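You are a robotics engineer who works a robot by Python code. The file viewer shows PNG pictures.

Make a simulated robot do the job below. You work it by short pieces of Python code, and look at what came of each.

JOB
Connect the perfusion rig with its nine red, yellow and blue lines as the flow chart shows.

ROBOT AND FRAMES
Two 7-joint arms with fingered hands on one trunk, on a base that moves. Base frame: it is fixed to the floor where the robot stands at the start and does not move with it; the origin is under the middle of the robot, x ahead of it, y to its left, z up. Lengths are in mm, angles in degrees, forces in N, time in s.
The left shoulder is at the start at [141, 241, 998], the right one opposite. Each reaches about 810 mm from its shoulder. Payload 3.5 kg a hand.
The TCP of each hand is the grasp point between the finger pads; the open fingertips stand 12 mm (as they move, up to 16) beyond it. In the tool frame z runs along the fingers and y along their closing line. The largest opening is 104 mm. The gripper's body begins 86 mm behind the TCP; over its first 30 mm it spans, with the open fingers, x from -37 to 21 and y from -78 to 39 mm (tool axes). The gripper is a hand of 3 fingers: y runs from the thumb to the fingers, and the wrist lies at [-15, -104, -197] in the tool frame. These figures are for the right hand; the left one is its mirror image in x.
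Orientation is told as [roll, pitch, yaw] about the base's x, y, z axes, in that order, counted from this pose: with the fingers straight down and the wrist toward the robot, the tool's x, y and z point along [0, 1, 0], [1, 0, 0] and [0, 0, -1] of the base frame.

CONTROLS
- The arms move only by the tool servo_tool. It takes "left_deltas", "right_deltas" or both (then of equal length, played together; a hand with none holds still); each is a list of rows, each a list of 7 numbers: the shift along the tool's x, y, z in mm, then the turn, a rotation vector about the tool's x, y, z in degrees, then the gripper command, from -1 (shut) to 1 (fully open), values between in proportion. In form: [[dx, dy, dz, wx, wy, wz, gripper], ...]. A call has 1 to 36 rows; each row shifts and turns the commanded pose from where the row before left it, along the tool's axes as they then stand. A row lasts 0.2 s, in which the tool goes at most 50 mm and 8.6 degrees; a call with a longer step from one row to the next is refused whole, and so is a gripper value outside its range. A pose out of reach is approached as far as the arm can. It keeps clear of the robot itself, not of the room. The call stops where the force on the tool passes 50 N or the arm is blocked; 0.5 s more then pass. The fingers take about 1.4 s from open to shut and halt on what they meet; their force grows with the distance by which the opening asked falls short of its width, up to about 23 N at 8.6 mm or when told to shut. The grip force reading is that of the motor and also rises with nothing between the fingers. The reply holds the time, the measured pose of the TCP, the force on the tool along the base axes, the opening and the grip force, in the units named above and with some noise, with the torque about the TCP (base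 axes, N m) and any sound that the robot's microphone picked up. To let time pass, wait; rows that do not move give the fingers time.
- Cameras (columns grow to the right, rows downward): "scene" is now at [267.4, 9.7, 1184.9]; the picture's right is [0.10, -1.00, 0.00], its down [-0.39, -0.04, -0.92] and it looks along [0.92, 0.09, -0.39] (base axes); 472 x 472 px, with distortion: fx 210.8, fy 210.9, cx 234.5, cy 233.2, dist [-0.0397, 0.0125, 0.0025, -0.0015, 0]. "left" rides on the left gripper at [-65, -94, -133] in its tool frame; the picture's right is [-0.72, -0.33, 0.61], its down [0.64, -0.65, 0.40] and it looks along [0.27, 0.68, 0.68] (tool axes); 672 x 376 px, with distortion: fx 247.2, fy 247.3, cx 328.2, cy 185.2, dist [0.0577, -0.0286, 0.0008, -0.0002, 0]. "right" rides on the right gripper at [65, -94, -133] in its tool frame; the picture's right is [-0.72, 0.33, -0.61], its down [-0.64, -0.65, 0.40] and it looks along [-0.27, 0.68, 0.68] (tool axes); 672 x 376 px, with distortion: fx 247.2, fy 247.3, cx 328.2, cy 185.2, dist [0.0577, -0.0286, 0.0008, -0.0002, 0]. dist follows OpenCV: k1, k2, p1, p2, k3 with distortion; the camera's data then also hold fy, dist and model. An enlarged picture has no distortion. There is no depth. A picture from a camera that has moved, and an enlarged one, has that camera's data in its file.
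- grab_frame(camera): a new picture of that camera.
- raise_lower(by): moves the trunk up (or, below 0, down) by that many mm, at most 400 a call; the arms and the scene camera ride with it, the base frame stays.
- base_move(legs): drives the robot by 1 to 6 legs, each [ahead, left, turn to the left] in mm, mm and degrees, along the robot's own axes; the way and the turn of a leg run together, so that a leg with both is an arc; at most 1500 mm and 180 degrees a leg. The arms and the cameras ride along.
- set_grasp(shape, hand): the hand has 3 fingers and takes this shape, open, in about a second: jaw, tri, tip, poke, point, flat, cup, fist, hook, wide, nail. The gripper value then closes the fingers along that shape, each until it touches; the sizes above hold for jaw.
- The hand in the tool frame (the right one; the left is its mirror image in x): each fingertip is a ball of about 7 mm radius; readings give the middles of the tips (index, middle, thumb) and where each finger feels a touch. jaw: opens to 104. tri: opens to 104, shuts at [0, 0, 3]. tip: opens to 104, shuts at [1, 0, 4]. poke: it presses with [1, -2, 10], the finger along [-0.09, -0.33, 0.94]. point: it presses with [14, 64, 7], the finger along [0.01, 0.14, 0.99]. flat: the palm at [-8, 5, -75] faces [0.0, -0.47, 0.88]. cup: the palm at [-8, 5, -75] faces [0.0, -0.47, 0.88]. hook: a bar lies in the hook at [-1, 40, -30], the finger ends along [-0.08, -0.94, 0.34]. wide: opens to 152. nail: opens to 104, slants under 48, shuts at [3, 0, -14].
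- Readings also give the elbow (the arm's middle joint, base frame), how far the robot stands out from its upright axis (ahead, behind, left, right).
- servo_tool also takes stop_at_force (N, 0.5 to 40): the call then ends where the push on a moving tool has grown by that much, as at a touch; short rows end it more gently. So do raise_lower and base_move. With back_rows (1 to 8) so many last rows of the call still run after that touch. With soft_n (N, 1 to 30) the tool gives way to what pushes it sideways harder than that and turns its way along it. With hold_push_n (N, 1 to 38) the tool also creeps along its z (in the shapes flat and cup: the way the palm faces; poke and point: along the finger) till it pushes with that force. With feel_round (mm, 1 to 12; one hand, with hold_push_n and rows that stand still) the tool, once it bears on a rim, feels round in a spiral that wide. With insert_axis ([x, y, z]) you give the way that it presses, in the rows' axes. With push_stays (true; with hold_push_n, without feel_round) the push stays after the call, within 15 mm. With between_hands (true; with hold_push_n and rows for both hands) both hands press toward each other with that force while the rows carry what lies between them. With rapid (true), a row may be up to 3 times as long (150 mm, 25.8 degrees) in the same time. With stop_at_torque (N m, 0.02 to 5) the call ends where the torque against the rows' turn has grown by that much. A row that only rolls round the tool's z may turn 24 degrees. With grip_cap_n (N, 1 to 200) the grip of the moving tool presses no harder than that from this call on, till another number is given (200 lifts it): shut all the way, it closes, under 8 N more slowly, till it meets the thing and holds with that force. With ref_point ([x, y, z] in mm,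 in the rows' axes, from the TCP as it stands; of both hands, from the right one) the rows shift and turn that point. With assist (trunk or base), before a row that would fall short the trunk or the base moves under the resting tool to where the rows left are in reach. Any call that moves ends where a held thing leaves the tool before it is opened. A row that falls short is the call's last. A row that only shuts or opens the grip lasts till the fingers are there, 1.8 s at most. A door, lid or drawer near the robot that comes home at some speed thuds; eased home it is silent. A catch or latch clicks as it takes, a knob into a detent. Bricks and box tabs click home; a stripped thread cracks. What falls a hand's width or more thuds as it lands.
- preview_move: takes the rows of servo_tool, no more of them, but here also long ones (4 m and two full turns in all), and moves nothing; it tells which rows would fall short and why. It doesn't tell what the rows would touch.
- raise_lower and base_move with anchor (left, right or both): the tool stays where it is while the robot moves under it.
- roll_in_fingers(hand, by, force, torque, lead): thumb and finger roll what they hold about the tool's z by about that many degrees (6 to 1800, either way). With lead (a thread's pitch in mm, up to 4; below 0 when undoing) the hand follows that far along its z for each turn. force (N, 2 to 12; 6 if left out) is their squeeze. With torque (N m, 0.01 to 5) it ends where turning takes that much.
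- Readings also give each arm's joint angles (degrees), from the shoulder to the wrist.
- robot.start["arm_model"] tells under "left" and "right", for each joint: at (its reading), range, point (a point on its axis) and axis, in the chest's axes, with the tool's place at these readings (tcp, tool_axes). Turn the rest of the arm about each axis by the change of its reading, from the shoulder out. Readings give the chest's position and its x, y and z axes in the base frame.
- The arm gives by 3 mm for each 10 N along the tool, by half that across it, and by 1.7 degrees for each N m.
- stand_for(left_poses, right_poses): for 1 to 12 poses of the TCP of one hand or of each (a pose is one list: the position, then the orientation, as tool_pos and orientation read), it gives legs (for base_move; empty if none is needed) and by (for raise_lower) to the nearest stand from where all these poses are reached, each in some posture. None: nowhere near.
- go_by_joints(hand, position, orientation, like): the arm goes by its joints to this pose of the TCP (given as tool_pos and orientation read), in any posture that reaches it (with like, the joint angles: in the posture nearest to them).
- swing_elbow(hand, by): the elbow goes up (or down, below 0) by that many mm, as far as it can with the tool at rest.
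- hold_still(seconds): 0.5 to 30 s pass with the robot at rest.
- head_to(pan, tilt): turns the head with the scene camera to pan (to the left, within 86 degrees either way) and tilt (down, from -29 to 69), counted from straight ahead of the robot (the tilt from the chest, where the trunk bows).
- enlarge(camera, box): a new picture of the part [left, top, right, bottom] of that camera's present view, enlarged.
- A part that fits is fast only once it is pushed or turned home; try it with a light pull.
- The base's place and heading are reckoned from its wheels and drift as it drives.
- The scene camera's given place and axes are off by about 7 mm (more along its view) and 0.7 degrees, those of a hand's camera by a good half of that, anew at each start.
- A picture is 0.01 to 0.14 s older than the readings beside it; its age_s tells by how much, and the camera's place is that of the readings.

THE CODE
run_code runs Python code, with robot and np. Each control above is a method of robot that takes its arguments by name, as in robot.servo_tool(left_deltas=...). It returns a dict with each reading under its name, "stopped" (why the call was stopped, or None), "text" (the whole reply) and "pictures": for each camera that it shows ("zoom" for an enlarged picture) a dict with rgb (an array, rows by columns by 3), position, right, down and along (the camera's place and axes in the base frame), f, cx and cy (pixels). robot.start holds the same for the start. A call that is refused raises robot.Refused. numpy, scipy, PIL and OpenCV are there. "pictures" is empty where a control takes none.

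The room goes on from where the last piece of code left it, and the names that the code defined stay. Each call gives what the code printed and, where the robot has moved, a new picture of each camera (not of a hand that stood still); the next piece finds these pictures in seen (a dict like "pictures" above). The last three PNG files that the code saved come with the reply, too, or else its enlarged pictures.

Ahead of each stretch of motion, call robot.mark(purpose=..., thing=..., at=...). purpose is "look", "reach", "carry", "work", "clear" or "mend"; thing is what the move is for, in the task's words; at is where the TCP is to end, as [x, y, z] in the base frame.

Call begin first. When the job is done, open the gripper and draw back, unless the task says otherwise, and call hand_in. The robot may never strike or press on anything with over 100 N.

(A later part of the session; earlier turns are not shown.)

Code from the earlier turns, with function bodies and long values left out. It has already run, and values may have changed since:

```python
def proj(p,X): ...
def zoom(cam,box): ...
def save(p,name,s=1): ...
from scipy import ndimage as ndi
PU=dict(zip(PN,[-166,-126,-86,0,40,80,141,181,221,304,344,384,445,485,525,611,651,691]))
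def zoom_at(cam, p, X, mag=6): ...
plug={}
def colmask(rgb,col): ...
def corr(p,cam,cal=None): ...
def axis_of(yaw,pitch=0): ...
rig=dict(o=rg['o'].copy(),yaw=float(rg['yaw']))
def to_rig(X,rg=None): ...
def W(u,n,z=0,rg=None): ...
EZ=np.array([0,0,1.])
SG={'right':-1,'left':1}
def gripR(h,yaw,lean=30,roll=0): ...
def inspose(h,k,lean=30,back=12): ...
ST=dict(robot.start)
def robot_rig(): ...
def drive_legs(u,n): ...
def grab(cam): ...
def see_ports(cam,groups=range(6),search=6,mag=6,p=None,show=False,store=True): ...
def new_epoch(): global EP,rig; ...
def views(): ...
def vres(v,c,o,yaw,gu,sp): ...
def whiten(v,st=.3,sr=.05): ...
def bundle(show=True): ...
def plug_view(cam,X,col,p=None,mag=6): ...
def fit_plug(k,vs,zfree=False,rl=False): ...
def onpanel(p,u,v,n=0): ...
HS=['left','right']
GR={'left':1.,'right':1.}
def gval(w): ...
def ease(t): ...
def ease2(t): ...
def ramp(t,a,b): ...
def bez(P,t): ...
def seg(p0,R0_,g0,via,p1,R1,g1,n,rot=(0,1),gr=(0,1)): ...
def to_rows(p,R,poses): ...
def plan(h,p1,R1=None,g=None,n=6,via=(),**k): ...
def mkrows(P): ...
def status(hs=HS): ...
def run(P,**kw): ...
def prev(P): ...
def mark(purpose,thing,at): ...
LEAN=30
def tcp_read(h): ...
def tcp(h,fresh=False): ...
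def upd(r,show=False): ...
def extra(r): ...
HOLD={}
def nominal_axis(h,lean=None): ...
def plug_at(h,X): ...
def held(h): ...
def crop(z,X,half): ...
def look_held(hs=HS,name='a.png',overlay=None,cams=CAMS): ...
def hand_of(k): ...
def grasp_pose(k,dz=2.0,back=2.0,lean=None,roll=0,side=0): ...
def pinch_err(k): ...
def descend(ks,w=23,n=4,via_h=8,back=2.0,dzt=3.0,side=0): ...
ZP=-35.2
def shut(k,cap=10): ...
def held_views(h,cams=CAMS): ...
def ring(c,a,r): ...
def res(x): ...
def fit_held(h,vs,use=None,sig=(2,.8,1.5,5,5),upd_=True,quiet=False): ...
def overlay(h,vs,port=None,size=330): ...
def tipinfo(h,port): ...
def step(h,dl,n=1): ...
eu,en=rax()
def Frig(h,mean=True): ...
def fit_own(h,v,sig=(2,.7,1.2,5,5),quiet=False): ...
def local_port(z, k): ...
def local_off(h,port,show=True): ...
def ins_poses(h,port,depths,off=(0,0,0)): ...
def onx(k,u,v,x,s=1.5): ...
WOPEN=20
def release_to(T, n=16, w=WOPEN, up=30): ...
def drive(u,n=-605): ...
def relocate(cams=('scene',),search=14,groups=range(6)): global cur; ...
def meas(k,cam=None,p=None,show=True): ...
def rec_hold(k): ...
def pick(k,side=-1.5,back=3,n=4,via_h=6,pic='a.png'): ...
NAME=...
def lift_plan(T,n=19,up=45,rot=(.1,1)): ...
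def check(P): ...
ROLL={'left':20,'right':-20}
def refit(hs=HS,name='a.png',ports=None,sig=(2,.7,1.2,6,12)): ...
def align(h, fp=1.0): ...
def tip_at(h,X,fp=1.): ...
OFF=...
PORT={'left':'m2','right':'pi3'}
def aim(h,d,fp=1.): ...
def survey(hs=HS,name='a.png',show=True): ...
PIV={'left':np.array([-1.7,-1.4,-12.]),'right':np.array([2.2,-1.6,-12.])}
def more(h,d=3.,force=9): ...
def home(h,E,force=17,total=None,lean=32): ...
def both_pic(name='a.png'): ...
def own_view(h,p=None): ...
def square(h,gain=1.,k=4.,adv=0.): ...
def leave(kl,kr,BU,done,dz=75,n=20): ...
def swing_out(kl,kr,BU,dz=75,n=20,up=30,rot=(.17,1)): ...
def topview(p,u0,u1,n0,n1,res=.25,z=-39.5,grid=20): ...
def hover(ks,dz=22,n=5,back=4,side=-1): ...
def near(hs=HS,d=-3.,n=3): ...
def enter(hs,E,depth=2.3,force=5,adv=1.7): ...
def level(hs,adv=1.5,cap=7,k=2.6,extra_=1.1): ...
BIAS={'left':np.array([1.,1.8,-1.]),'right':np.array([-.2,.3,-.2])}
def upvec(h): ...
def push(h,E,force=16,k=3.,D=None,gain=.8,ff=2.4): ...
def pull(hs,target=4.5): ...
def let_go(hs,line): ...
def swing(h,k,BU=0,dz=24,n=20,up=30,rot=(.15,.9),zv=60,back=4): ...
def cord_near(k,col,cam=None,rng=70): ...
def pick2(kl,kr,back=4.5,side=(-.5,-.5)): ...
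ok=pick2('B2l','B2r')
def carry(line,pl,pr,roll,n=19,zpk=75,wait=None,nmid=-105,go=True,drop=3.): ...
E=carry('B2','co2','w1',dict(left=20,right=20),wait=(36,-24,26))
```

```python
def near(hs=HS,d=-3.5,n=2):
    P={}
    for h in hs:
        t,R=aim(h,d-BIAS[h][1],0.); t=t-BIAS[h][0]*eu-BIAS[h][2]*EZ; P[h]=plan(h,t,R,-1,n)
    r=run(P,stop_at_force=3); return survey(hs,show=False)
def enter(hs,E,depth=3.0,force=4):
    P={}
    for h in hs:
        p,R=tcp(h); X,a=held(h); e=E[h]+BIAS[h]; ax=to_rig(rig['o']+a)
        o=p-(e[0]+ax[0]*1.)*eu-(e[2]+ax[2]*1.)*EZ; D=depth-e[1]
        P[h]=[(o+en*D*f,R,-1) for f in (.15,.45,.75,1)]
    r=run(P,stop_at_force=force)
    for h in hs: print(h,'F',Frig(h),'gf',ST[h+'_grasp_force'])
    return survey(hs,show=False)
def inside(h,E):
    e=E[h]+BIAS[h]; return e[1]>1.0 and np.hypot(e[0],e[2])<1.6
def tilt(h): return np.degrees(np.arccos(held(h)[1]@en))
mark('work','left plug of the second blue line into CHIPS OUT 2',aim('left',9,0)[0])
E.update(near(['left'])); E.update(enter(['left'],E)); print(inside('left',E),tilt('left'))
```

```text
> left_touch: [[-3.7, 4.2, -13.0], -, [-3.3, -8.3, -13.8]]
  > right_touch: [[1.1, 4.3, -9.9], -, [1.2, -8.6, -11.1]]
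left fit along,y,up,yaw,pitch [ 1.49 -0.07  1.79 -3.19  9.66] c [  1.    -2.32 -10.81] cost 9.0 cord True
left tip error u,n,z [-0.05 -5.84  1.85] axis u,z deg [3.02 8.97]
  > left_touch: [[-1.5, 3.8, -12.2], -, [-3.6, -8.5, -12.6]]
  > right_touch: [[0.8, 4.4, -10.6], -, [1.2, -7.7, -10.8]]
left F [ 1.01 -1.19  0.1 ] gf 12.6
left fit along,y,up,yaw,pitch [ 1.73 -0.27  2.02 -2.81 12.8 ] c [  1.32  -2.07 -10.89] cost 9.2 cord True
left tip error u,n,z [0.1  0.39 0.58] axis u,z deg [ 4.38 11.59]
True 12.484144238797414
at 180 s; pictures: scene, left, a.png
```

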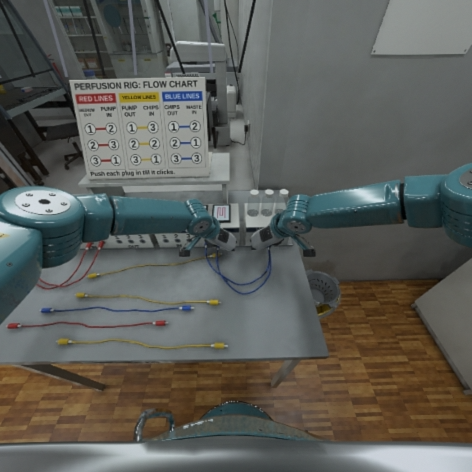

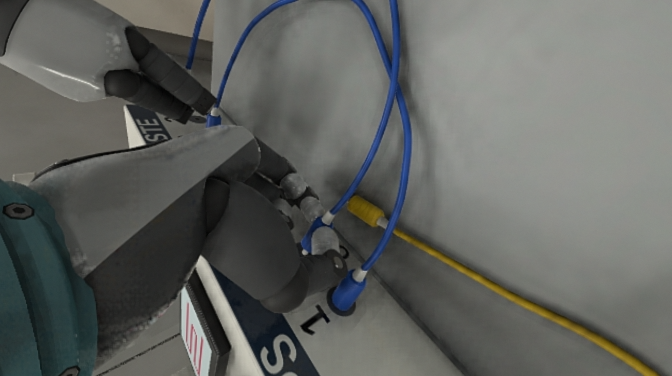

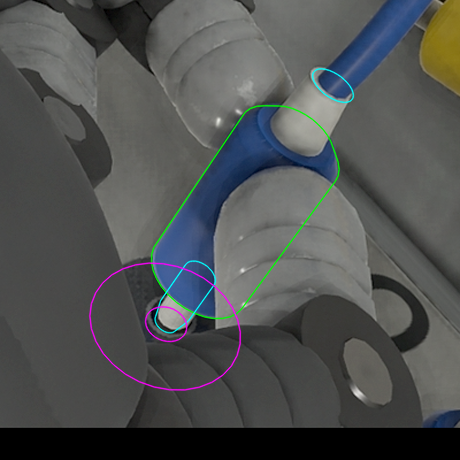

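```python
def level(hs,E,depth=3.2,cap=7,k=2.6,extra_=1.1):
    P={}
    for h in hs:
        p,R=tcp(h); X,a=held(h); ax=to_rig(rig['o']+a); F=Frig(h); L=21+float((HOLD[h]['c']-PIV[h])@HOLD[h]['a'])
        adv=float(np.clip(depth-(E[h][1]+BIAS[h][1])+(2.5+F[1])/2,1,3.5))
        sw=(L-2)*extra_*(ax[0]*eu+ax[2]*EZ)-en*L*(1-ax[1])+(F[0]*eu+F[2]*EZ)/k
        P[h]=[(p+en*adv*g+sw*f,R,-1) for g,f in [(.6,.05),(.8,.4),(.9,.8),(1,1),(1,1)]]
    r=run(P,grip_cap_n=cap)
    for h in hs: print(h,'F',Frig(h),'gf',ST[h+'_grasp_force'])
    return survey(hs,show=False)
E.update(level(['left'],E)); print(inside('left',E),tilt('left'))
```

```text
> left_touch: [[-0.9, 3.9, -11.4], -, [-2.9, -7.7, -12.0]]
  > right_touch: [[1.2, 4.8, -10.4], -, [1.0, -8.2, -10.8]]
left F [ 0.37 -3.2  -1.9 ] gf 7.8
left fit along,y,up,yaw,pitch [ 1.44 -0.08  0.48 -2.95  2.86] c [ 0.31 -1.88 -9.69] cost 7.3 cord True
left tip error u,n,z [ 0.52  2.84 -0.12] axis u,z deg [0.91 2.56]
False 2.7158963685964497
at 181 s; pictures: scene, left, a.png
```

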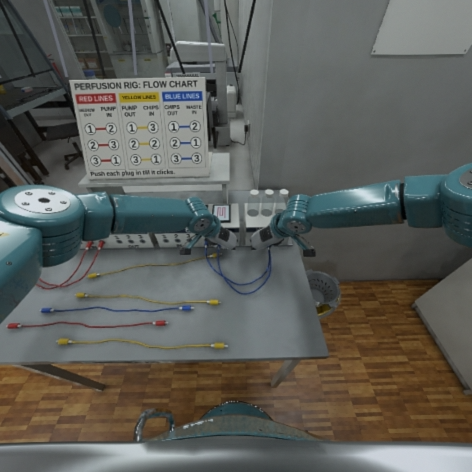

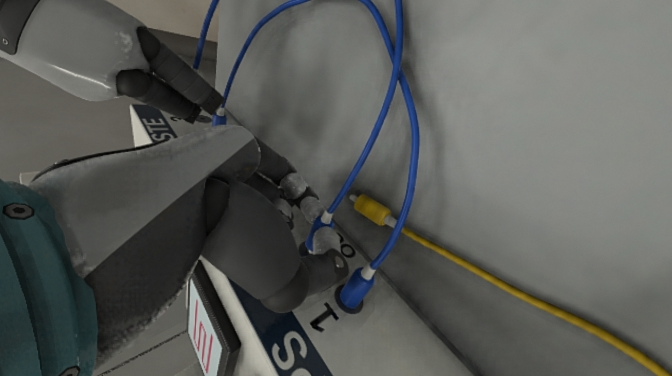

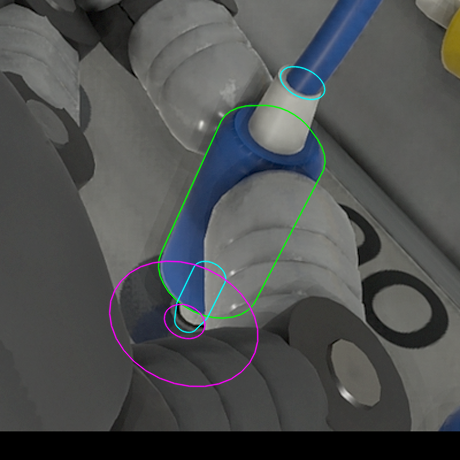

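```python
BIAS['left']=np.array([.4,.8,-.4])
if push('left',E): pull(['left'])
else: E.update(survey(['left'],show=False))
both_pic('b.png')
```

```text
> left_touch: [[-0.4, 3.2, -10.7], -, [-5.3, -7.2, -10.5]]
  > right_touch: [[1.0, 4.0, -9.4], -, [0.8, -9.0, -11.1]]
left push 10.3 F [  0.24 -12.93  -3.5 ] pinch [  1.42 -15.17   0.72] gf 22.9 no click
left fit along,y,up,yaw,pitch [-1.34 -0.19  0.34 -7.4  -0.16] c [ -2.18  -2.09 -10.97] cost 8.4 cord True
left tip error u,n,z [-0.15  4.51  0.63] axis u,z deg [-4.87 -1.13]
at 183 s; pictures: scene, left, a.png, b.png
```

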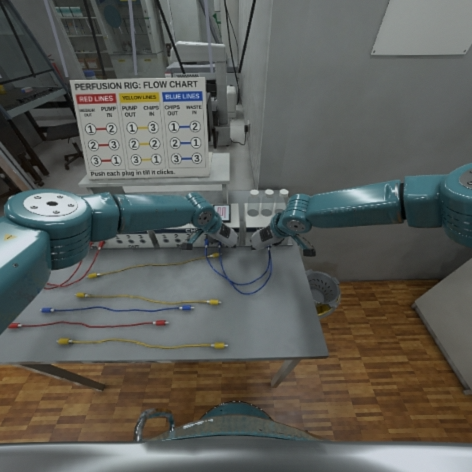

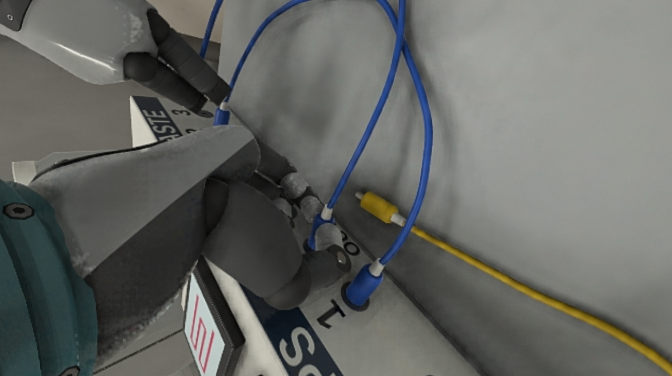

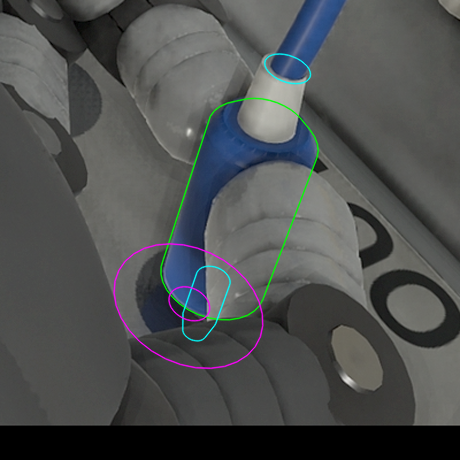

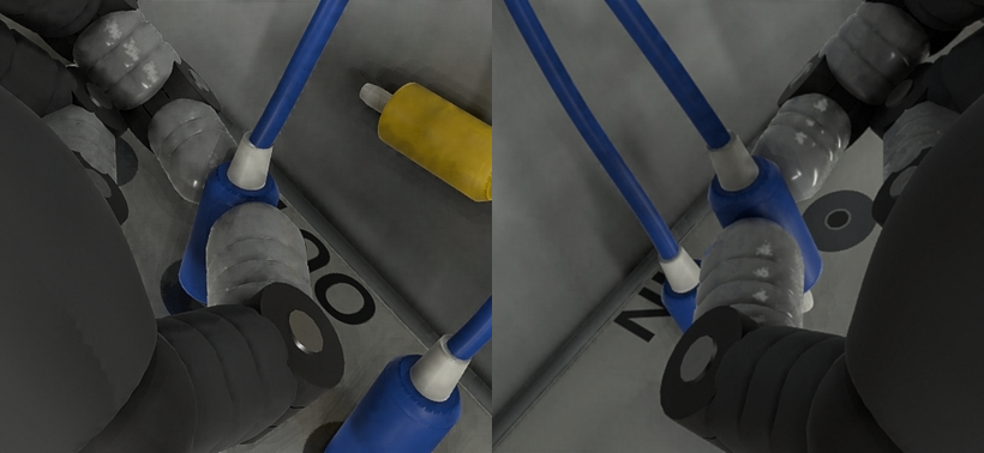

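```python
def finish(h,D=2.8,force=7):
    p,R=tcp(h); X,a=held(h); ax=to_rig(rig['o']+a); lat=np.clip(ax[0]*20,-3.5,3.5)*eu+np.clip(ax[2]*20,-3.5,3.5)*EZ
    r=run({h:[(p+lat*s+en*D*f,R,-1) for s,f in [(.5,0),(1,.2),(1,.6),(1,1)]]},stop_at_force=force); p,R=tcp(h)
    print(h,'finish F',Frig(h),'pinch',to_rig(p+R@PIV[h])-[PU[PORT[h]],0,0]-OFF[h],'CLICK' if 'heard' in r else 'no click'); return 'heard' in r
if finish('left'): pull(['left'])
else: E.update(survey(['left'],show=False))
both_pic('b.png')
```

```text
> left_touch: [[-0.9, 3.5, -9.7], -, [-4.3, -7.6, -10.8]]
  > right_touch: [[0.6, 4.2, -9.8], -, [1.1, -7.8, -10.7]]
  > heard: snap
left finish F [  1.61 -10.48  -1.9 ] pinch [  1.34 -13.2    1.52] CLICK
  > left_mean force: [-1.74, 1.5, -3.0]
  > left_touch: [[-0.8, 4.0, -10.4], -, [-2.6, -7.1, -10.0]]
  > right_mean force: [0.21, 0.04, -0.23]
  > right_touch: [[0.9, 3.6, -9.7], -, [0.6, -8.2, -11.2]]
left pull [-2.06 -1.01 -3.  ] pinch [  0.31 -14.87   1.92]
at 185 s; pictures: scene, left, b.png
```

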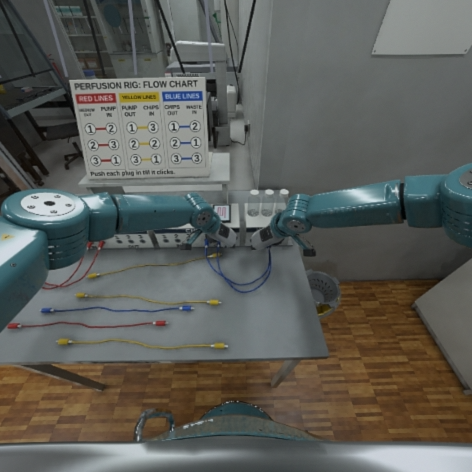

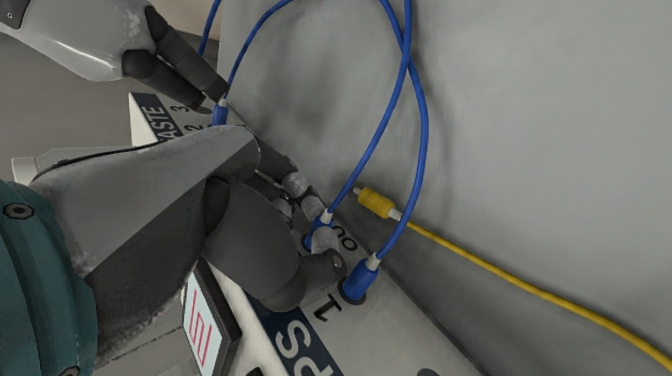

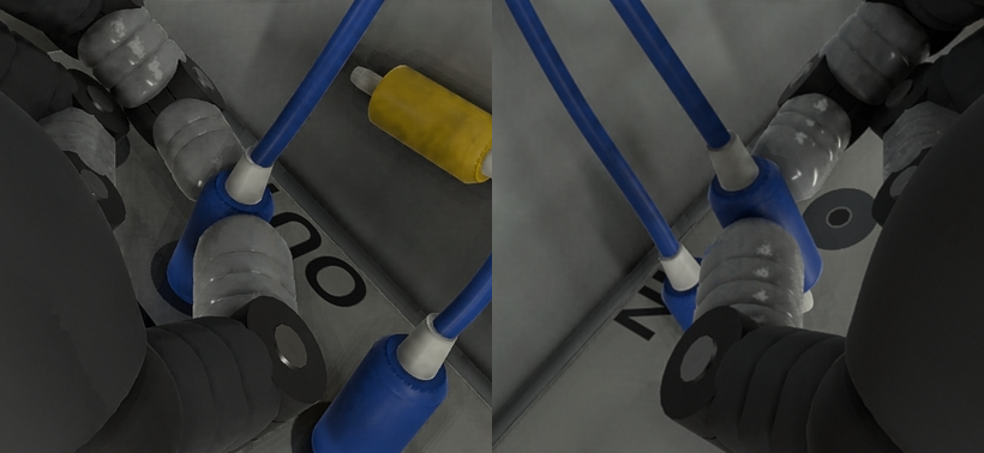

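```python
def pull(hs):
    for h in hs:
        for i in range(2):
            p,R=tcp(h); F=Frig(h)
            if F[1]>2.0: break
            d=float(np.clip((3.8-F[1])/(2.0 if F[1]<-4 else 1.4),1.5,10)); lat=(F[0]*eu+F[2]*EZ)/3.5
            r=run({h:[(p+lat*.6-en*d*.6,R,-1)]+[(p+lat-en*d,R,-1)]*2})
        p,R=tcp(h); print(h,'pull',Frig(h),'pinch',to_rig(p+R@PIV[h])-[PU[PORT[h]],0,0]-OFF[h])
pull(['left'])
if Frig('left')[1]>1:
    let_go(['left'],'B2'); BU=240-robot_rig()[0]
    P={'left':swing('left','Y1l',BU,dz=75,n=18,zv=55)}
    t,R=aim('right',-8,0.); p0,R0_=tcp('right')
    P['right']=[(p0,R0_,-1)]*7+seg(p0,R0_,-1,[t-en*14+EZ*22],t,R,-1,11)
    for a,b in list(zip(P['left'],P['right']))[::3]: print(to_rig(a[0]),to_rig(b[0]))
    if check(P):
        mark('carry','right plug of the second blue line to WASTE IN 1',t)
        r=run(P); status(); E=survey(['right'])
```

```text
> left_touch: [[-1.0, 3.4, -10.1], -, [0.2, -7.0, -10.1]]
  > right_touch: [[3.3, 4.0, -9.6], -, [1.7, -8.5, -13.1]]
left pull [-2.28  5.11 -2.6 ] pinch [ -2.38 -16.79   1.96]
  > left_mean force: [0.17, 0.05, -0.03]
  > right_mean force: [0.01, 0.14, 0.01]
  > right_touch: [[1.1, 4.0, -10.8], -, [2.8, -8.4, -12.8]]
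[475.47 -13.63  -3.8 ] [641.78 -39.82  16.72]
[478.38 -28.74  17.22] [641.78 -39.82  16.72]
[463.77 -56.12  36.03] [641.78 -39.82  16.72]
[434.24 -83.67  43.01] [630.89 -38.31  15.17]
[ 400.75 -103.4    40.79] [615.71 -33.55   8.82]
[ 372.5  -111.74   33.22] [608.19 -25.85  -2.71]
spread 264 163 max turn 10.1 ['every row is in reach']
at 188 s; pictures: scene, left
```

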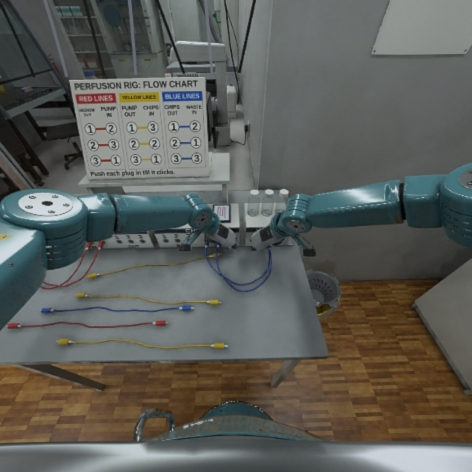

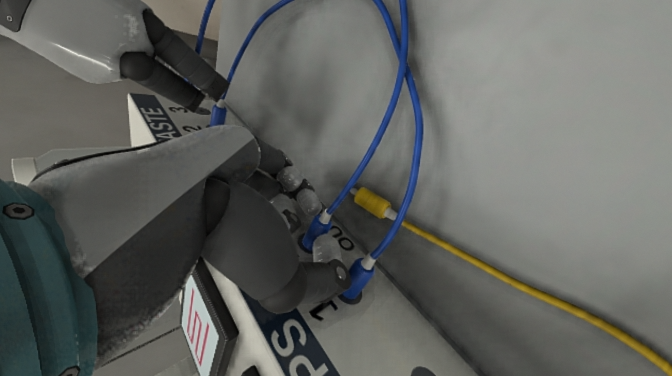

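```python
P={'left':swing('left','Y1l',BU,dz=75,n=21,zv=55,rot=(.12,1))}
t,R=aim('right',-8,0.); p0,R0_=tcp('right')
P['right']=[(p0,R0_,-1)]*9+seg(p0,R0_,-1,[t-en*14+EZ*22],t,R,-1,12)
if check(P):
    mark('carry','right plug of the second blue line to WASTE IN 1',t)
    r=run(P); status(); E=survey(['right'])
```

```text
spread 264 163 max turn 7.4 ['every row is in reach']
  > right_touch: [[1.9, 3.6, -11.6], -, [3.5, -8.7, -13.5]]
left rig [ 364.12 -116.51   27.77] F [-0.12 -0.28 -0.9 ] w 19.9 gf 0.0 tips [[-3.0, 17.7, -13.7], [8.9, -4.1, -46.7], [-1.9, -17.9, -15.0]] q [82, 19, -107, 94, 38, -99, 85]
right rig [607.73 -21.39  -8.25] F [0.33 0.51 0.5 ] w 8.0 gf 10.1 tips [[4.9, 8.5, -14.1], [-8.4, -1.8, -59.1], [3.1, -13.5, -15.4]] q [89, 14, -120, 69, 86, -29, -46]
right fit along,y,up,yaw,pitch [-0.09  0.21 -0.44 -1.14  2.91] c [ 2.53 -2.29 -9.92] cost 7.6 cord True
    w1 (array([ 1.89, -0.03]), 21, 3.2)
    w2 (array([ 1.43, -0.08]), 64, 25.0)
right w1 offset u,n,z [ 1.35  0.76 -0.6 ]
right tip error u,n,z [ 1.   -8.23  0.98] axis u,z deg [-2.37  2.31]
at 192 s; pictures: scene, right, left, a.png
```

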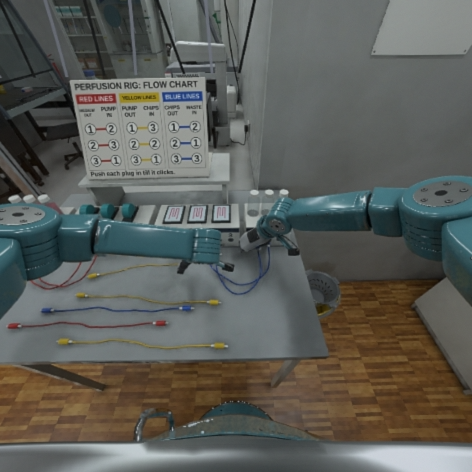

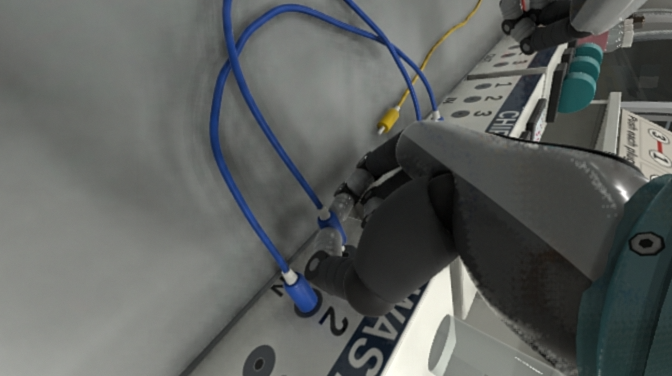

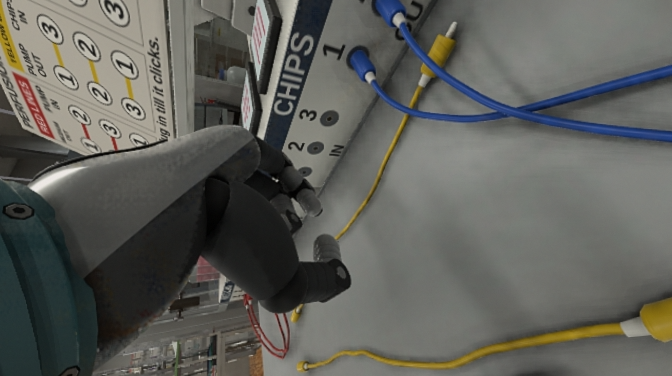

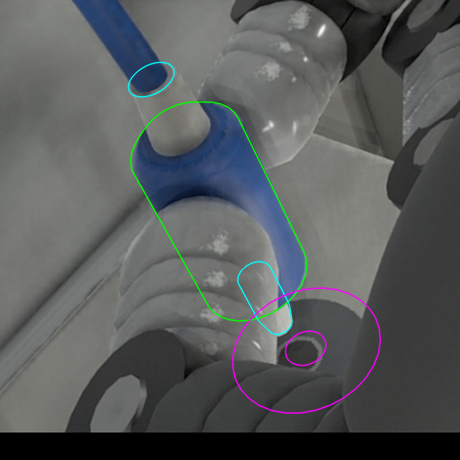

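```python
def near(hs=HS,d=-3.5,n=2):
    P={}
    for h in hs:
        a0=nominal_axis(h); e2=np.array([SG[h]*np.sin(np.radians(LEAN)),0,-np.cos(np.radians(LEAN))]); pit=np.degrees(np.arctan2(HOLD[h]['a']@e2,HOLD[h]['a']@a0))
        t,R=aim(h,d-BIAS[h][1],0. if pit>5 else min(1,2/max(pit,.1))); t=t-BIAS[h][0]*eu-BIAS[h][2]*EZ; P[h]=plan(h,t,R,-1,n)
    r=run(P,stop_at_force=3); return survey(hs,show=False)
def inside(h,E):
    e=E[h]+BIAS[h]; return e[1]>.9 and np.hypot(e[0],e[2])<1.9
def seat(h):
    # push home; straighten and finish if the click has not come
    ok=push(h,E)
    if not ok:
        E.update(survey([h],show=False))
        if E[h][1]>3 and tilt(h)<11 and Frig(h)[1]>-17: ok=finish(h)
    if ok: pull([h])
    return ok
def plug_in(hs,line):
    mark('work',NAME[line]+' into its ports',aim(hs[-1],9,0)[0])
    E.update(near(hs)); E.update(enter(hs,E))
    if not all(inside(h,E) for h in hs): print('NOT INSIDE'); return False
    lv=[h for h in hs if tilt(h)>4.5]
    if lv:
        E.update(level(lv,E))
        if not all(inside(h,E) and tilt(h)<7 for h in hs): print('NOT LEVEL'); return False
    for h in hs:
        if h!=hs[0]: E.update(survey([h],show=False))
        if not seat(h): print('NOT SEATED',h); return False
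    return True
ok=plug_in(['right'],'B2'); print(ok); both_pic('b.png')
```

```text
> right_touch: [[1.4, 3.9, -12.1], -, [3.5, -8.4, -11.4]]
right fit along,y,up,yaw,pitch [ 0.53 -0.27 -0.57 -6.31  4.35] c [ 2.07 -1.97 -9.5 ] cost 8.2 cord True
right tip error u,n,z [ 1.94 -2.92  0.22] axis u,z deg [3.65 3.9 ]
  > right_touch: [[1.3, 4.5, -11.4], -, [2.8, -8.1, -11.8]]
right F [-0.2  -0.46 -1.  ] gf 9.8
right fit along,y,up,yaw,pitch [ 0.27 -0.2  -0.5  -6.63  2.63] c [ 2.25 -2.15 -9.7 ] cost 7.8 cord True
right tip error u,n,z [-0.22  0.88  0.16] axis u,z deg [4.58 2.53]
  > right_touch: [[1.0, 4.7, -11.3], -, [3.0, -8.0, -13.2]]
right F [-2.25 -3.5   0.  ] gf 7.2
right fit along,y,up,yaw,pitch [ 0.32 -0.44 -0.8  -3.85  2.95] c [ 2.36 -1.54 -9.41] cost 8.2 cord True
right tip error u,n,z [-0.56  3.42 -0.4 ] axis u,z deg [1.74 1.78]
  > right_touch: [[1.3, 4.2, -9.5], -, [3.0, -8.0, -10.1]]
  > heard: snap
right push 10.0 F [ 1.06 -8.72 -2.  ] pinch [ -2.83 -10.96   3.03] gf 22.7 CLICK
  > right_touch: [[0.5, 3.9, -8.5], -, [2.3, -7.7, -9.8]]
right pull [-0.02  2.51 -1.7 ] pinch [-1.63 -9.86  3.6 ]
True
at 198 s; pictures: scene, right, a.png, b.png
```

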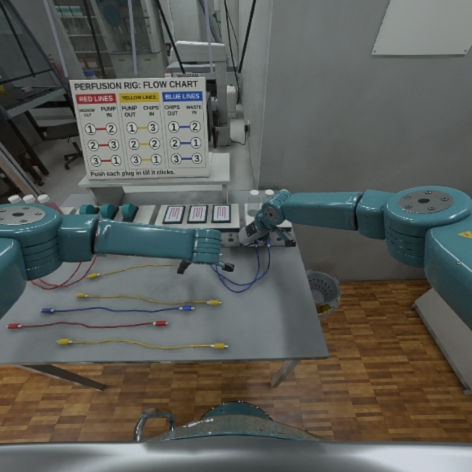

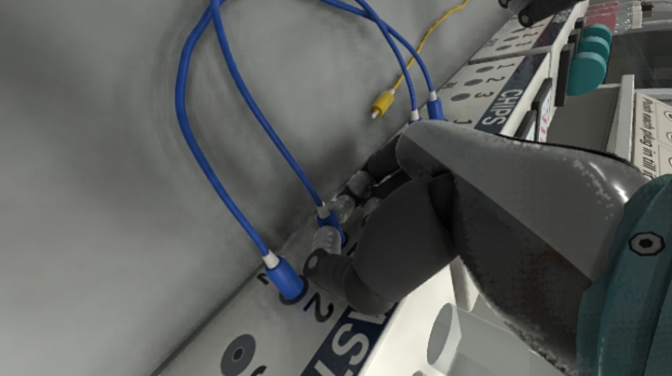

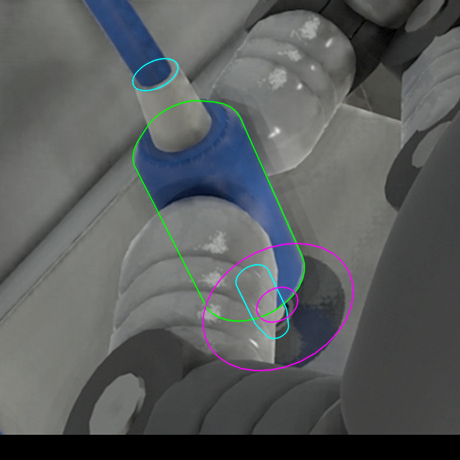

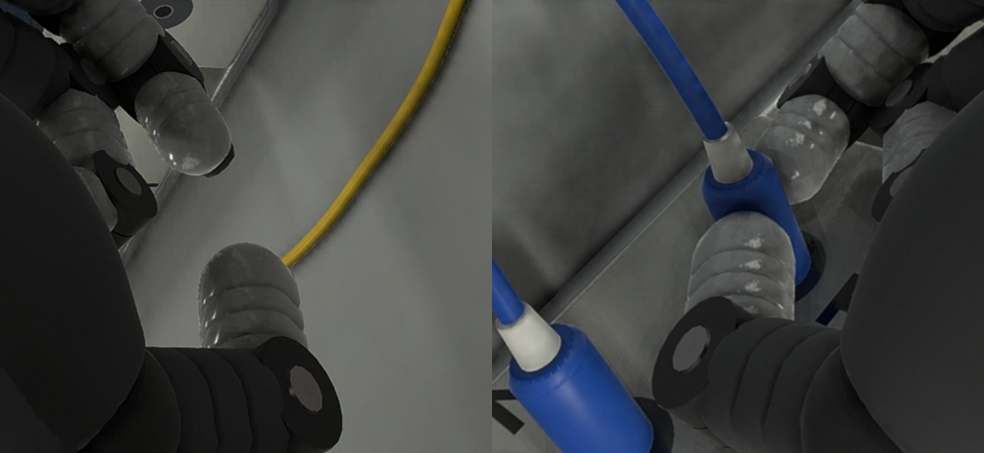

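```python
let_go(['right'],'B2')
plug['Y1r_']=dict(r=np.array([432,-100,ZP]),yaw=-70.)
P={'right':swing('right','Y1r_',BU,dz=75,n=16,zv=55,rot=(.14,1))}
if check(P):
    r=run(P); mark('reach','left plug of the first yellow line',grasp_pose('Y1l')[0])
    drive(240,-605); relocate(); status()
    meas('Y1l'); meas('Y1r'); cord_near('Y1l','RY')
```

```text
> left_mean force: [-0.2, 0.03, 0.06]
  > right_mean force: [0.65, 0.39, -0.43]
spread 0 0 max turn 7.1 ['every row is in reach']
robot at [ 241.95 -607.     -0.53]
scene {'po3': [0.3, -0.6], 'ci1': [0.2, -0.3], 'ci2': [0.3, -0.1], 'ci3': [0.3, 0.0]}
rig {'o': array([838.2 , 316.19, 891.63]), 'yaw': 22.931578397382662} chi2 0.03 robot [ 243.79 -607.39   -0.33]
left rig [  72.74 -117.24   27.27] F [ 0.33 -0.25  0.7 ] w 19.9 gf 0.1 tips [[-3.0, 17.7, -13.7], [8.9, -4.1, -46.7], [-1.9, -17.9, -15.0]] q [82, 19, -107, 94, 39, -99, 85]
right rig [431.29 -93.05  30.01] F [-0.46  0.19 -0.5 ] w 20.4 gf 0.1 tips [[2.6, 17.7, -14.4], [-8.5, -4.7, -47.2], [2.7, -16.9, -14.7]] q [85, 34, -112, 107, 25, -74, 64]
Y1l left [  81.58 -111.57  102.79] was [  81.33 -110.82] 100.7 err 0.08
Y1r right [469.31 -37.34 -72.65] was [470.23 -37.18] -78.9 err 0.23
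Y1l R [(-25, []), (-10, []), (0, []), (10, [])]
Y1l Y [(-25, [2]), (-10, [-2]), (0, [-69, 4]), (10, [-62, 3])]
at 205 s; pictures: scene, right, left, 951_zoom.png, 953_zoom.png, 955_zoom.png
```

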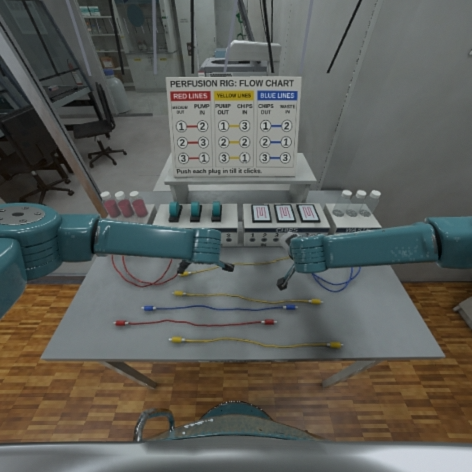

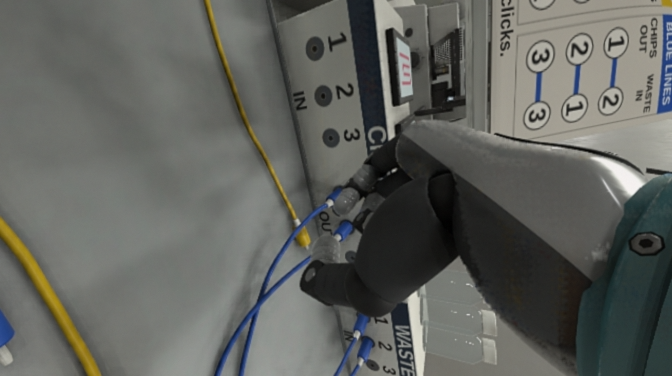

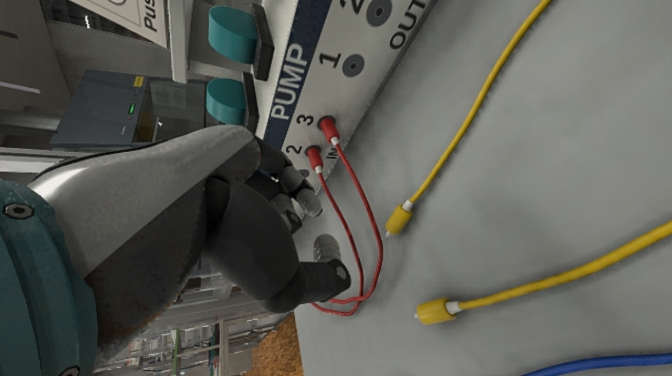

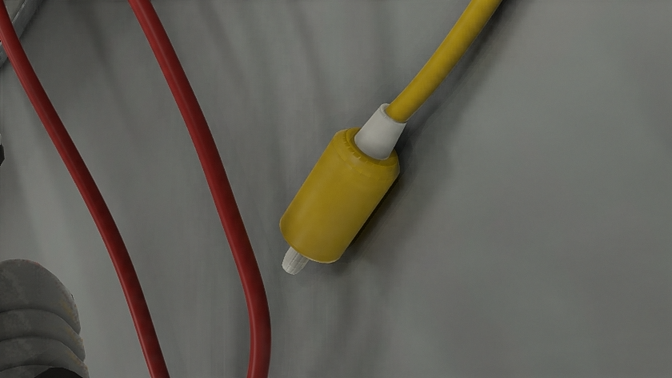

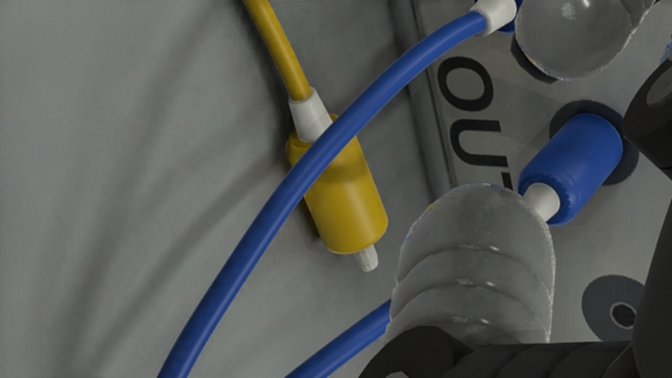

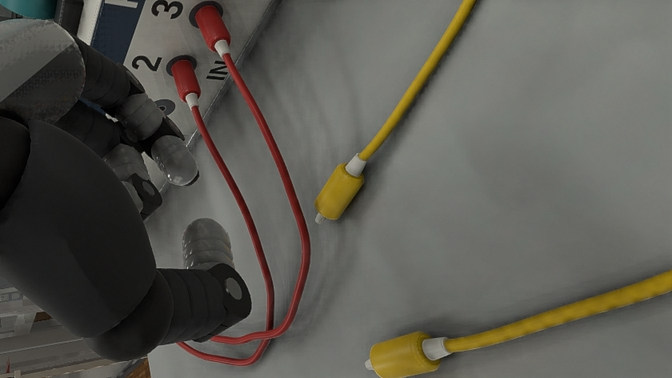

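```python
plug['Y1r']=dict(r=np.array([470.2,-37.2,ZP]),yaw=-79.); plug.pop('Y1r_',None)
hover(['Y1l'],dz=16,n=6,back=23,side=-.5)
g=GR['left']; R=grasp_pose('Y1l')[1]
poses=[(grasp_pose('Y1l',dz=dz,back=b,side=-.5)[0],R,g) for dz,b in [(10.5,22),(6,18.5),(4.6,13.5),(4.4,8.5),(4,4.5),(2,3.6),(-.5,3.6)]]
r=run({'left':poses},stop_at_force=3); e=pinch_err('Y1l'); print(e)
meas('Y1l'); e=pinch_err('Y1l'); print(e)
if e[2]<4.6 and abs(e[1])<5 and -7<e[0]<0: shut('Y1l')
status(['left']); save(zoom('left',[230,130,410,310]),'a.png',1.4)
```

```text
Y1l not seen
  pinch [-23.37  -0.63  15.52]
STOPPED: stopped in row 7 (left hand): the force on the tool changed by as much as was asked; the commanded pose now lies on the row's line, as far along as the tool got
  > left_touch: [[-5.5, 13.2, -6.1], -, -]
[-3.2  -0.08  1.49]
Y1l left [  82.84 -111.81   98.  ] was [  81.58 -111.57] 102.8 err 0.23
[-1.99  0.42  1.49]
  > left_mean force: [0.84, 0.54, 2.77]
  > left_touch: [[-1.7, 4.9, -9.4], -, [-1.6, -8.3, -10.4]]
  > right_mean force: [0.08, 0.07, -0.05]
left held at [ -2.13  -1.   -10.55] pinch err [-1.99 -0.15  1.49]
left rig [  75.8  -113.02  -45.07] F [0.04 0.09 4.1 ] w 8.1 gf 10.0 tips [[-3.1, 10.3, -14.5], [9.3, -4.2, -50.0], [-3.1, -12.6, -14.8]] q [74, 14, -110, 82, 34, -92, 86]
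at 211 s; pictures: scene, left, a.png
```

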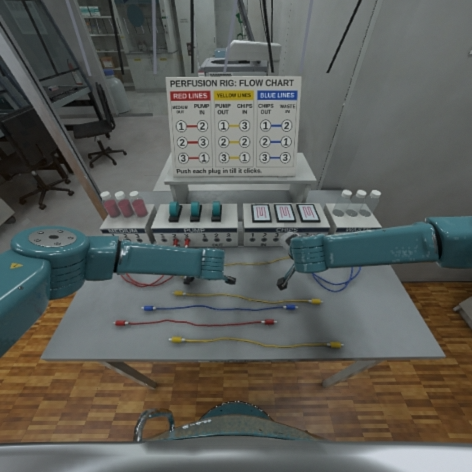

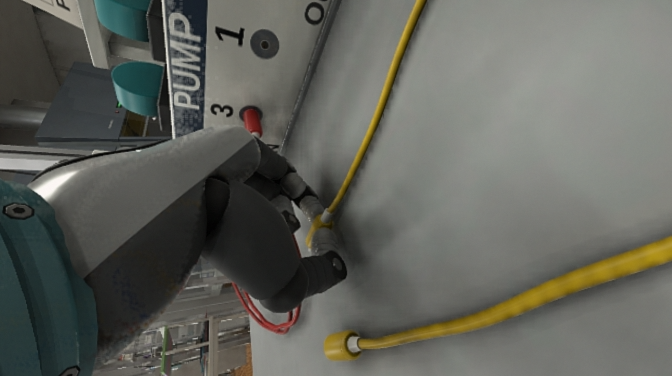

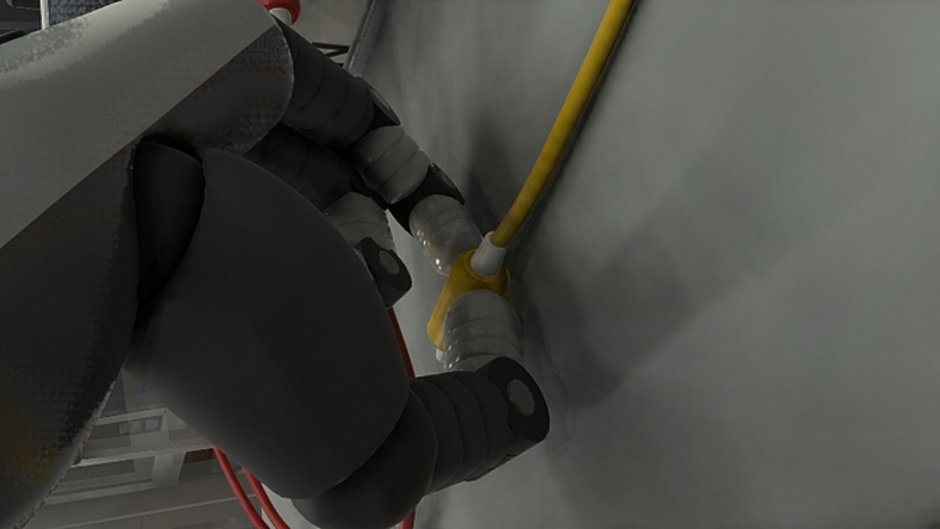

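```python
p,R=tcp('left'); R2_=gripR('left',rig['yaw']+108); t=W(28,-238,-2)-R2_@HOLD['left']['c']
plug['Y1r']=dict(r=np.array([392,-70,ZP]),yaw=-68.)
tr,Rr_=grasp_pose('Y1r',dz=30,back=4); p0,Q0=tcp('right')
P={'left':plan('left',t,R2_,-1,11,via=[p+EZ*38-en*12,p+EZ*55-en*70]),'right':[(p0,Q0,GR['right'])]*3+seg(p0,Q0,GR['right'],[tr+EZ*45],tr,Rr_,GR['right'],8)}
mark('carry','first yellow line, drawn clear of the panel',t)
if check(P):
    r=run(P,grip_cap_n=200); status()
    plug['Y1r']['r'][1]=-60
    v=meas('Y1r'); print(pinch_err('Y1r'))
```

```text
spread 413 361 max turn 0.6 ['every row is in reach']
  > left_touch: [[-1.9, 4.9, -10.0], -, [-1.3, -7.2, -10.7]]
left rig [  21.39 -241.08   -8.56] F [ 0.75  0.23 -0.3 ] w 5.5 gf 10.6 tips [[-3.1, 9.5, -12.7], [8.6, -2.0, -59.3], [-2.1, -11.7, -14.9]] q [76, 29, -115, 117, 36, -110, 106]
right rig [397.   -70.26 -18.96] F [-0.45 -0.03  0.7 ] w 20.4 gf 0.1 tips [[2.6, 17.7, -14.4], [-8.5, -4.7, -47.2], [2.7, -16.9, -14.7]] q [79, 25, -111, 93, 22, -70, 64]
Y1r right [376.85 -72.08 -62.52] was [392. -60.] -68.0 err 0.09
[ 9.08 -6.09 27.28]
at 213 s; pictures: scene, right, left, 975_zoom.png
```

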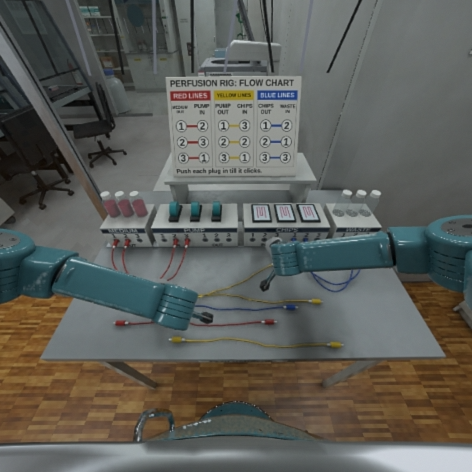

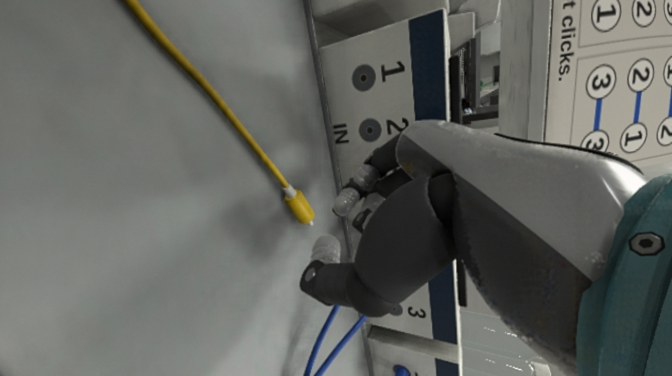

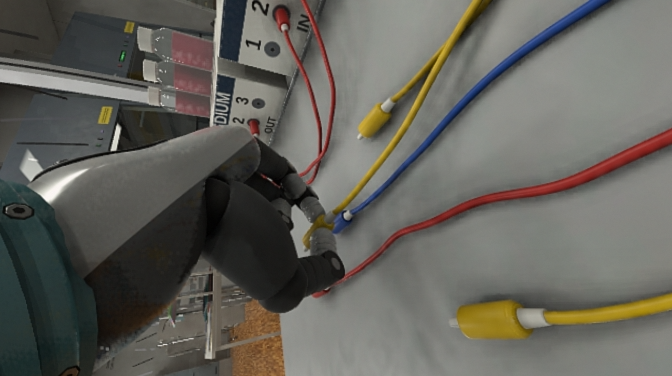

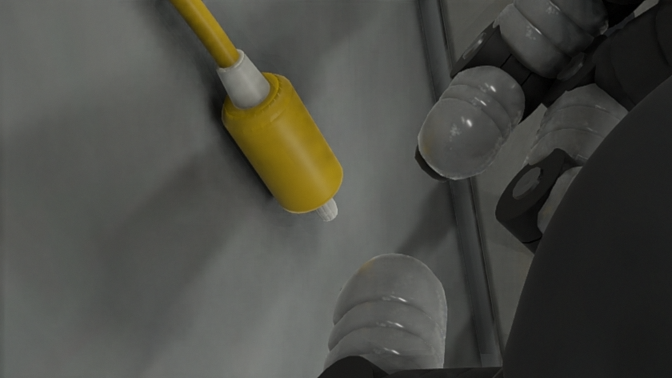

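```python
hover(['Y1r'],dz=15,n=3,back=3.5,side=-.5)
ok=pick('Y1r',side=-.5,back=3.5,n=3,via_h=4,pic='b.png')
if ok: E=carry('Y1','po1','ci3',dict(left=10,right=10),n=19,zpk=30,nmid=-85)
```

```text
> left_touch: [[-1.1, 4.4, -9.4], -, [-0.2, -6.7, -10.2]]
Y1r right [377.98 -71.15 -60.75] was [376.85 -72.08] -62.5 err 0.21
  pinch [-3.82 -0.26 16.88]
STOPPED: stopped in row 6 (right hand): the force on the tool changed by as much as was asked; the commanded pose now lies on the row's line, as far along as the tool got
  > left_touch: [[-2.2, 5.9, -11.3], -, [0.0, -6.5, -12.4]]
  > right_touch: [[6.2, 12.1, -7.1], -, -]
pinch [-2.05  0.09  2.43]
  > left_mean force: [-0.02, 0.11, -0.23]
  > left_touch: [[-2.9, 4.4, -11.7], -, [-0.1, -6.5, -12.3]]
  > right_mean force: [0.42, 0.57, 2.43]
  > right_touch: [[3.7, 7.3, -11.2], -, [3.4, -6.1, -14.4]]
right held at [  2.3  -1.  -10.3] pinch err [-2.48  0.95  1.21]
right rig [383.56 -66.54 -45.09] F [-0.5  0.1  2.6] w 11.2 gf 9.7 tips [[4.1, 11.7, -14.4], [-8.3, -4.4, -48.6], [2.7, -12.7, -15.4]] q [76, 24, -114, 89, 18, -61, 62]
spread 403 240 max turn 8.4 ['left hand would fall short: row 18 (row 18: joint 3 at its end (1 is at the shoulder); short by 5.0 mm and 1.0 degrees; another posture of the arm reaches the last pose; with assist the robot looks for a place from which the rows are in reach)']
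[  21.98 -240.52   -1.09] [383.56 -66.56 -40.8 ]
[  24.61 -231.88   19.66] [383.54 -66.85 -27.98]
[  33.62 -209.15   38.17] [383.46 -67.77 -10.66]
[  49.34 -178.02   48.67] [383.27 -69.68   9.73]
[  70.07 -144.42   51.12] [382.8  -72.85  31.7 ]
[  93.41 -112.17   45.66] [380.96 -70.28  34.2 ]
[115.66 -83.93  32.42] [380.42 -59.03  15.88]
[131.83 -60.69  13.65] [380.21 -46.56   1.48]
[138.7  -40.98  -3.68] [380.16 -34.3   -7.54]
[139.51 -24.88 -11.12] [380.15 -24.86 -10.83]
at 217 s; pictures: scene, right, b.png
```

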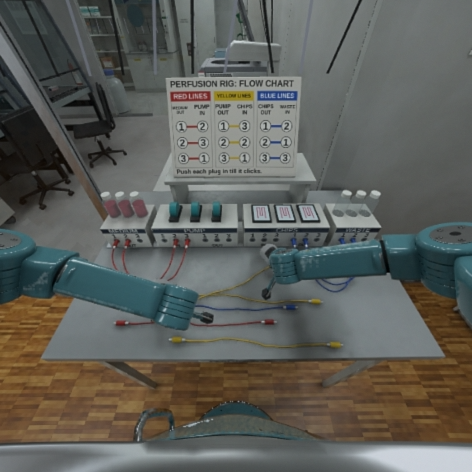

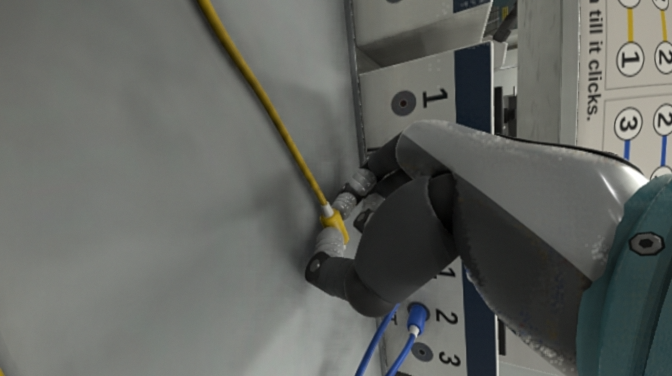

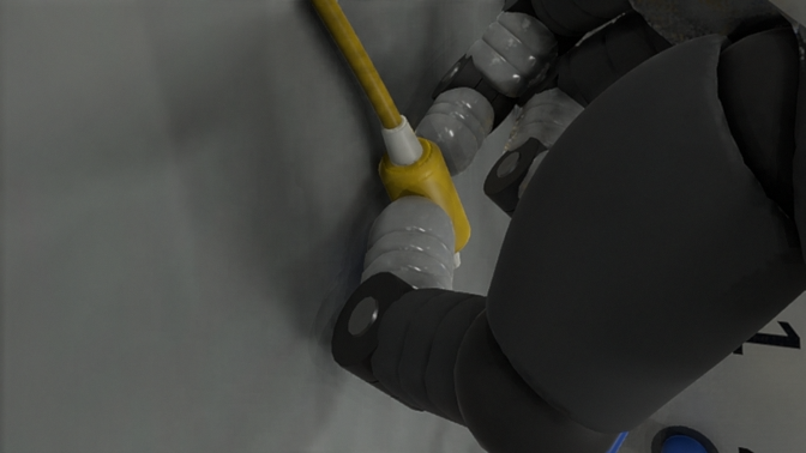

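```python
E=carry('Y1','po1','ci3',dict(left=20,right=20),n=20,zpk=30,nmid=-85)
```

```text
spread 403 243 max turn 8.1 ['every row is in reach']
  > left_touch: [[-2.2, 4.2, -10.9], -, [1.2, -7.1, -11.1]]
  > right_touch: [[2.2, 5.2, -11.1], -, [4.5, -6.5, -11.5]]
left rig [137.18 -26.12 -10.94] F [0.45 0.03 0.5 ] w 4.7 gf 10.7 tips [[-3.9, 8.9, -12.7], [8.6, -2.0, -59.3], [0.3, -12.3, -16.3]] q [89, 19, -121, 74, 78, -28, -37]
right rig [381.7  -24.57 -11.61] F [-0.53 -0.75  0.1 ] w 7.1 gf 10.6 tips [[4.3, 10.2, -14.2], [-7.9, -2.8, -57.7], [2.8, -12.5, -14.8]] q [91, 23, -124, 76, 82, -25, -41]
left fit along,y,up,yaw,pitch [ 2.14  0.28  2.07 11.85 20.64] c [  0.76  -1.42 -11.27] cost 10.2 cord True
right fit along,y,up,yaw,pitch [-0.51 -0.38 -0.05 -3.35  9.13] c [  2.76  -1.53 -10.52] cost 6.6 cord True
left tip error u,n,z [ 6.26 -9.98  5.53] axis u,z deg [16.45 14.22]
right tip error u,n,z [ -0.04 -12.52  -0.57] axis u,z deg [0.12 9.45]
at 222 s; pictures: scene, right, left, a.png
```

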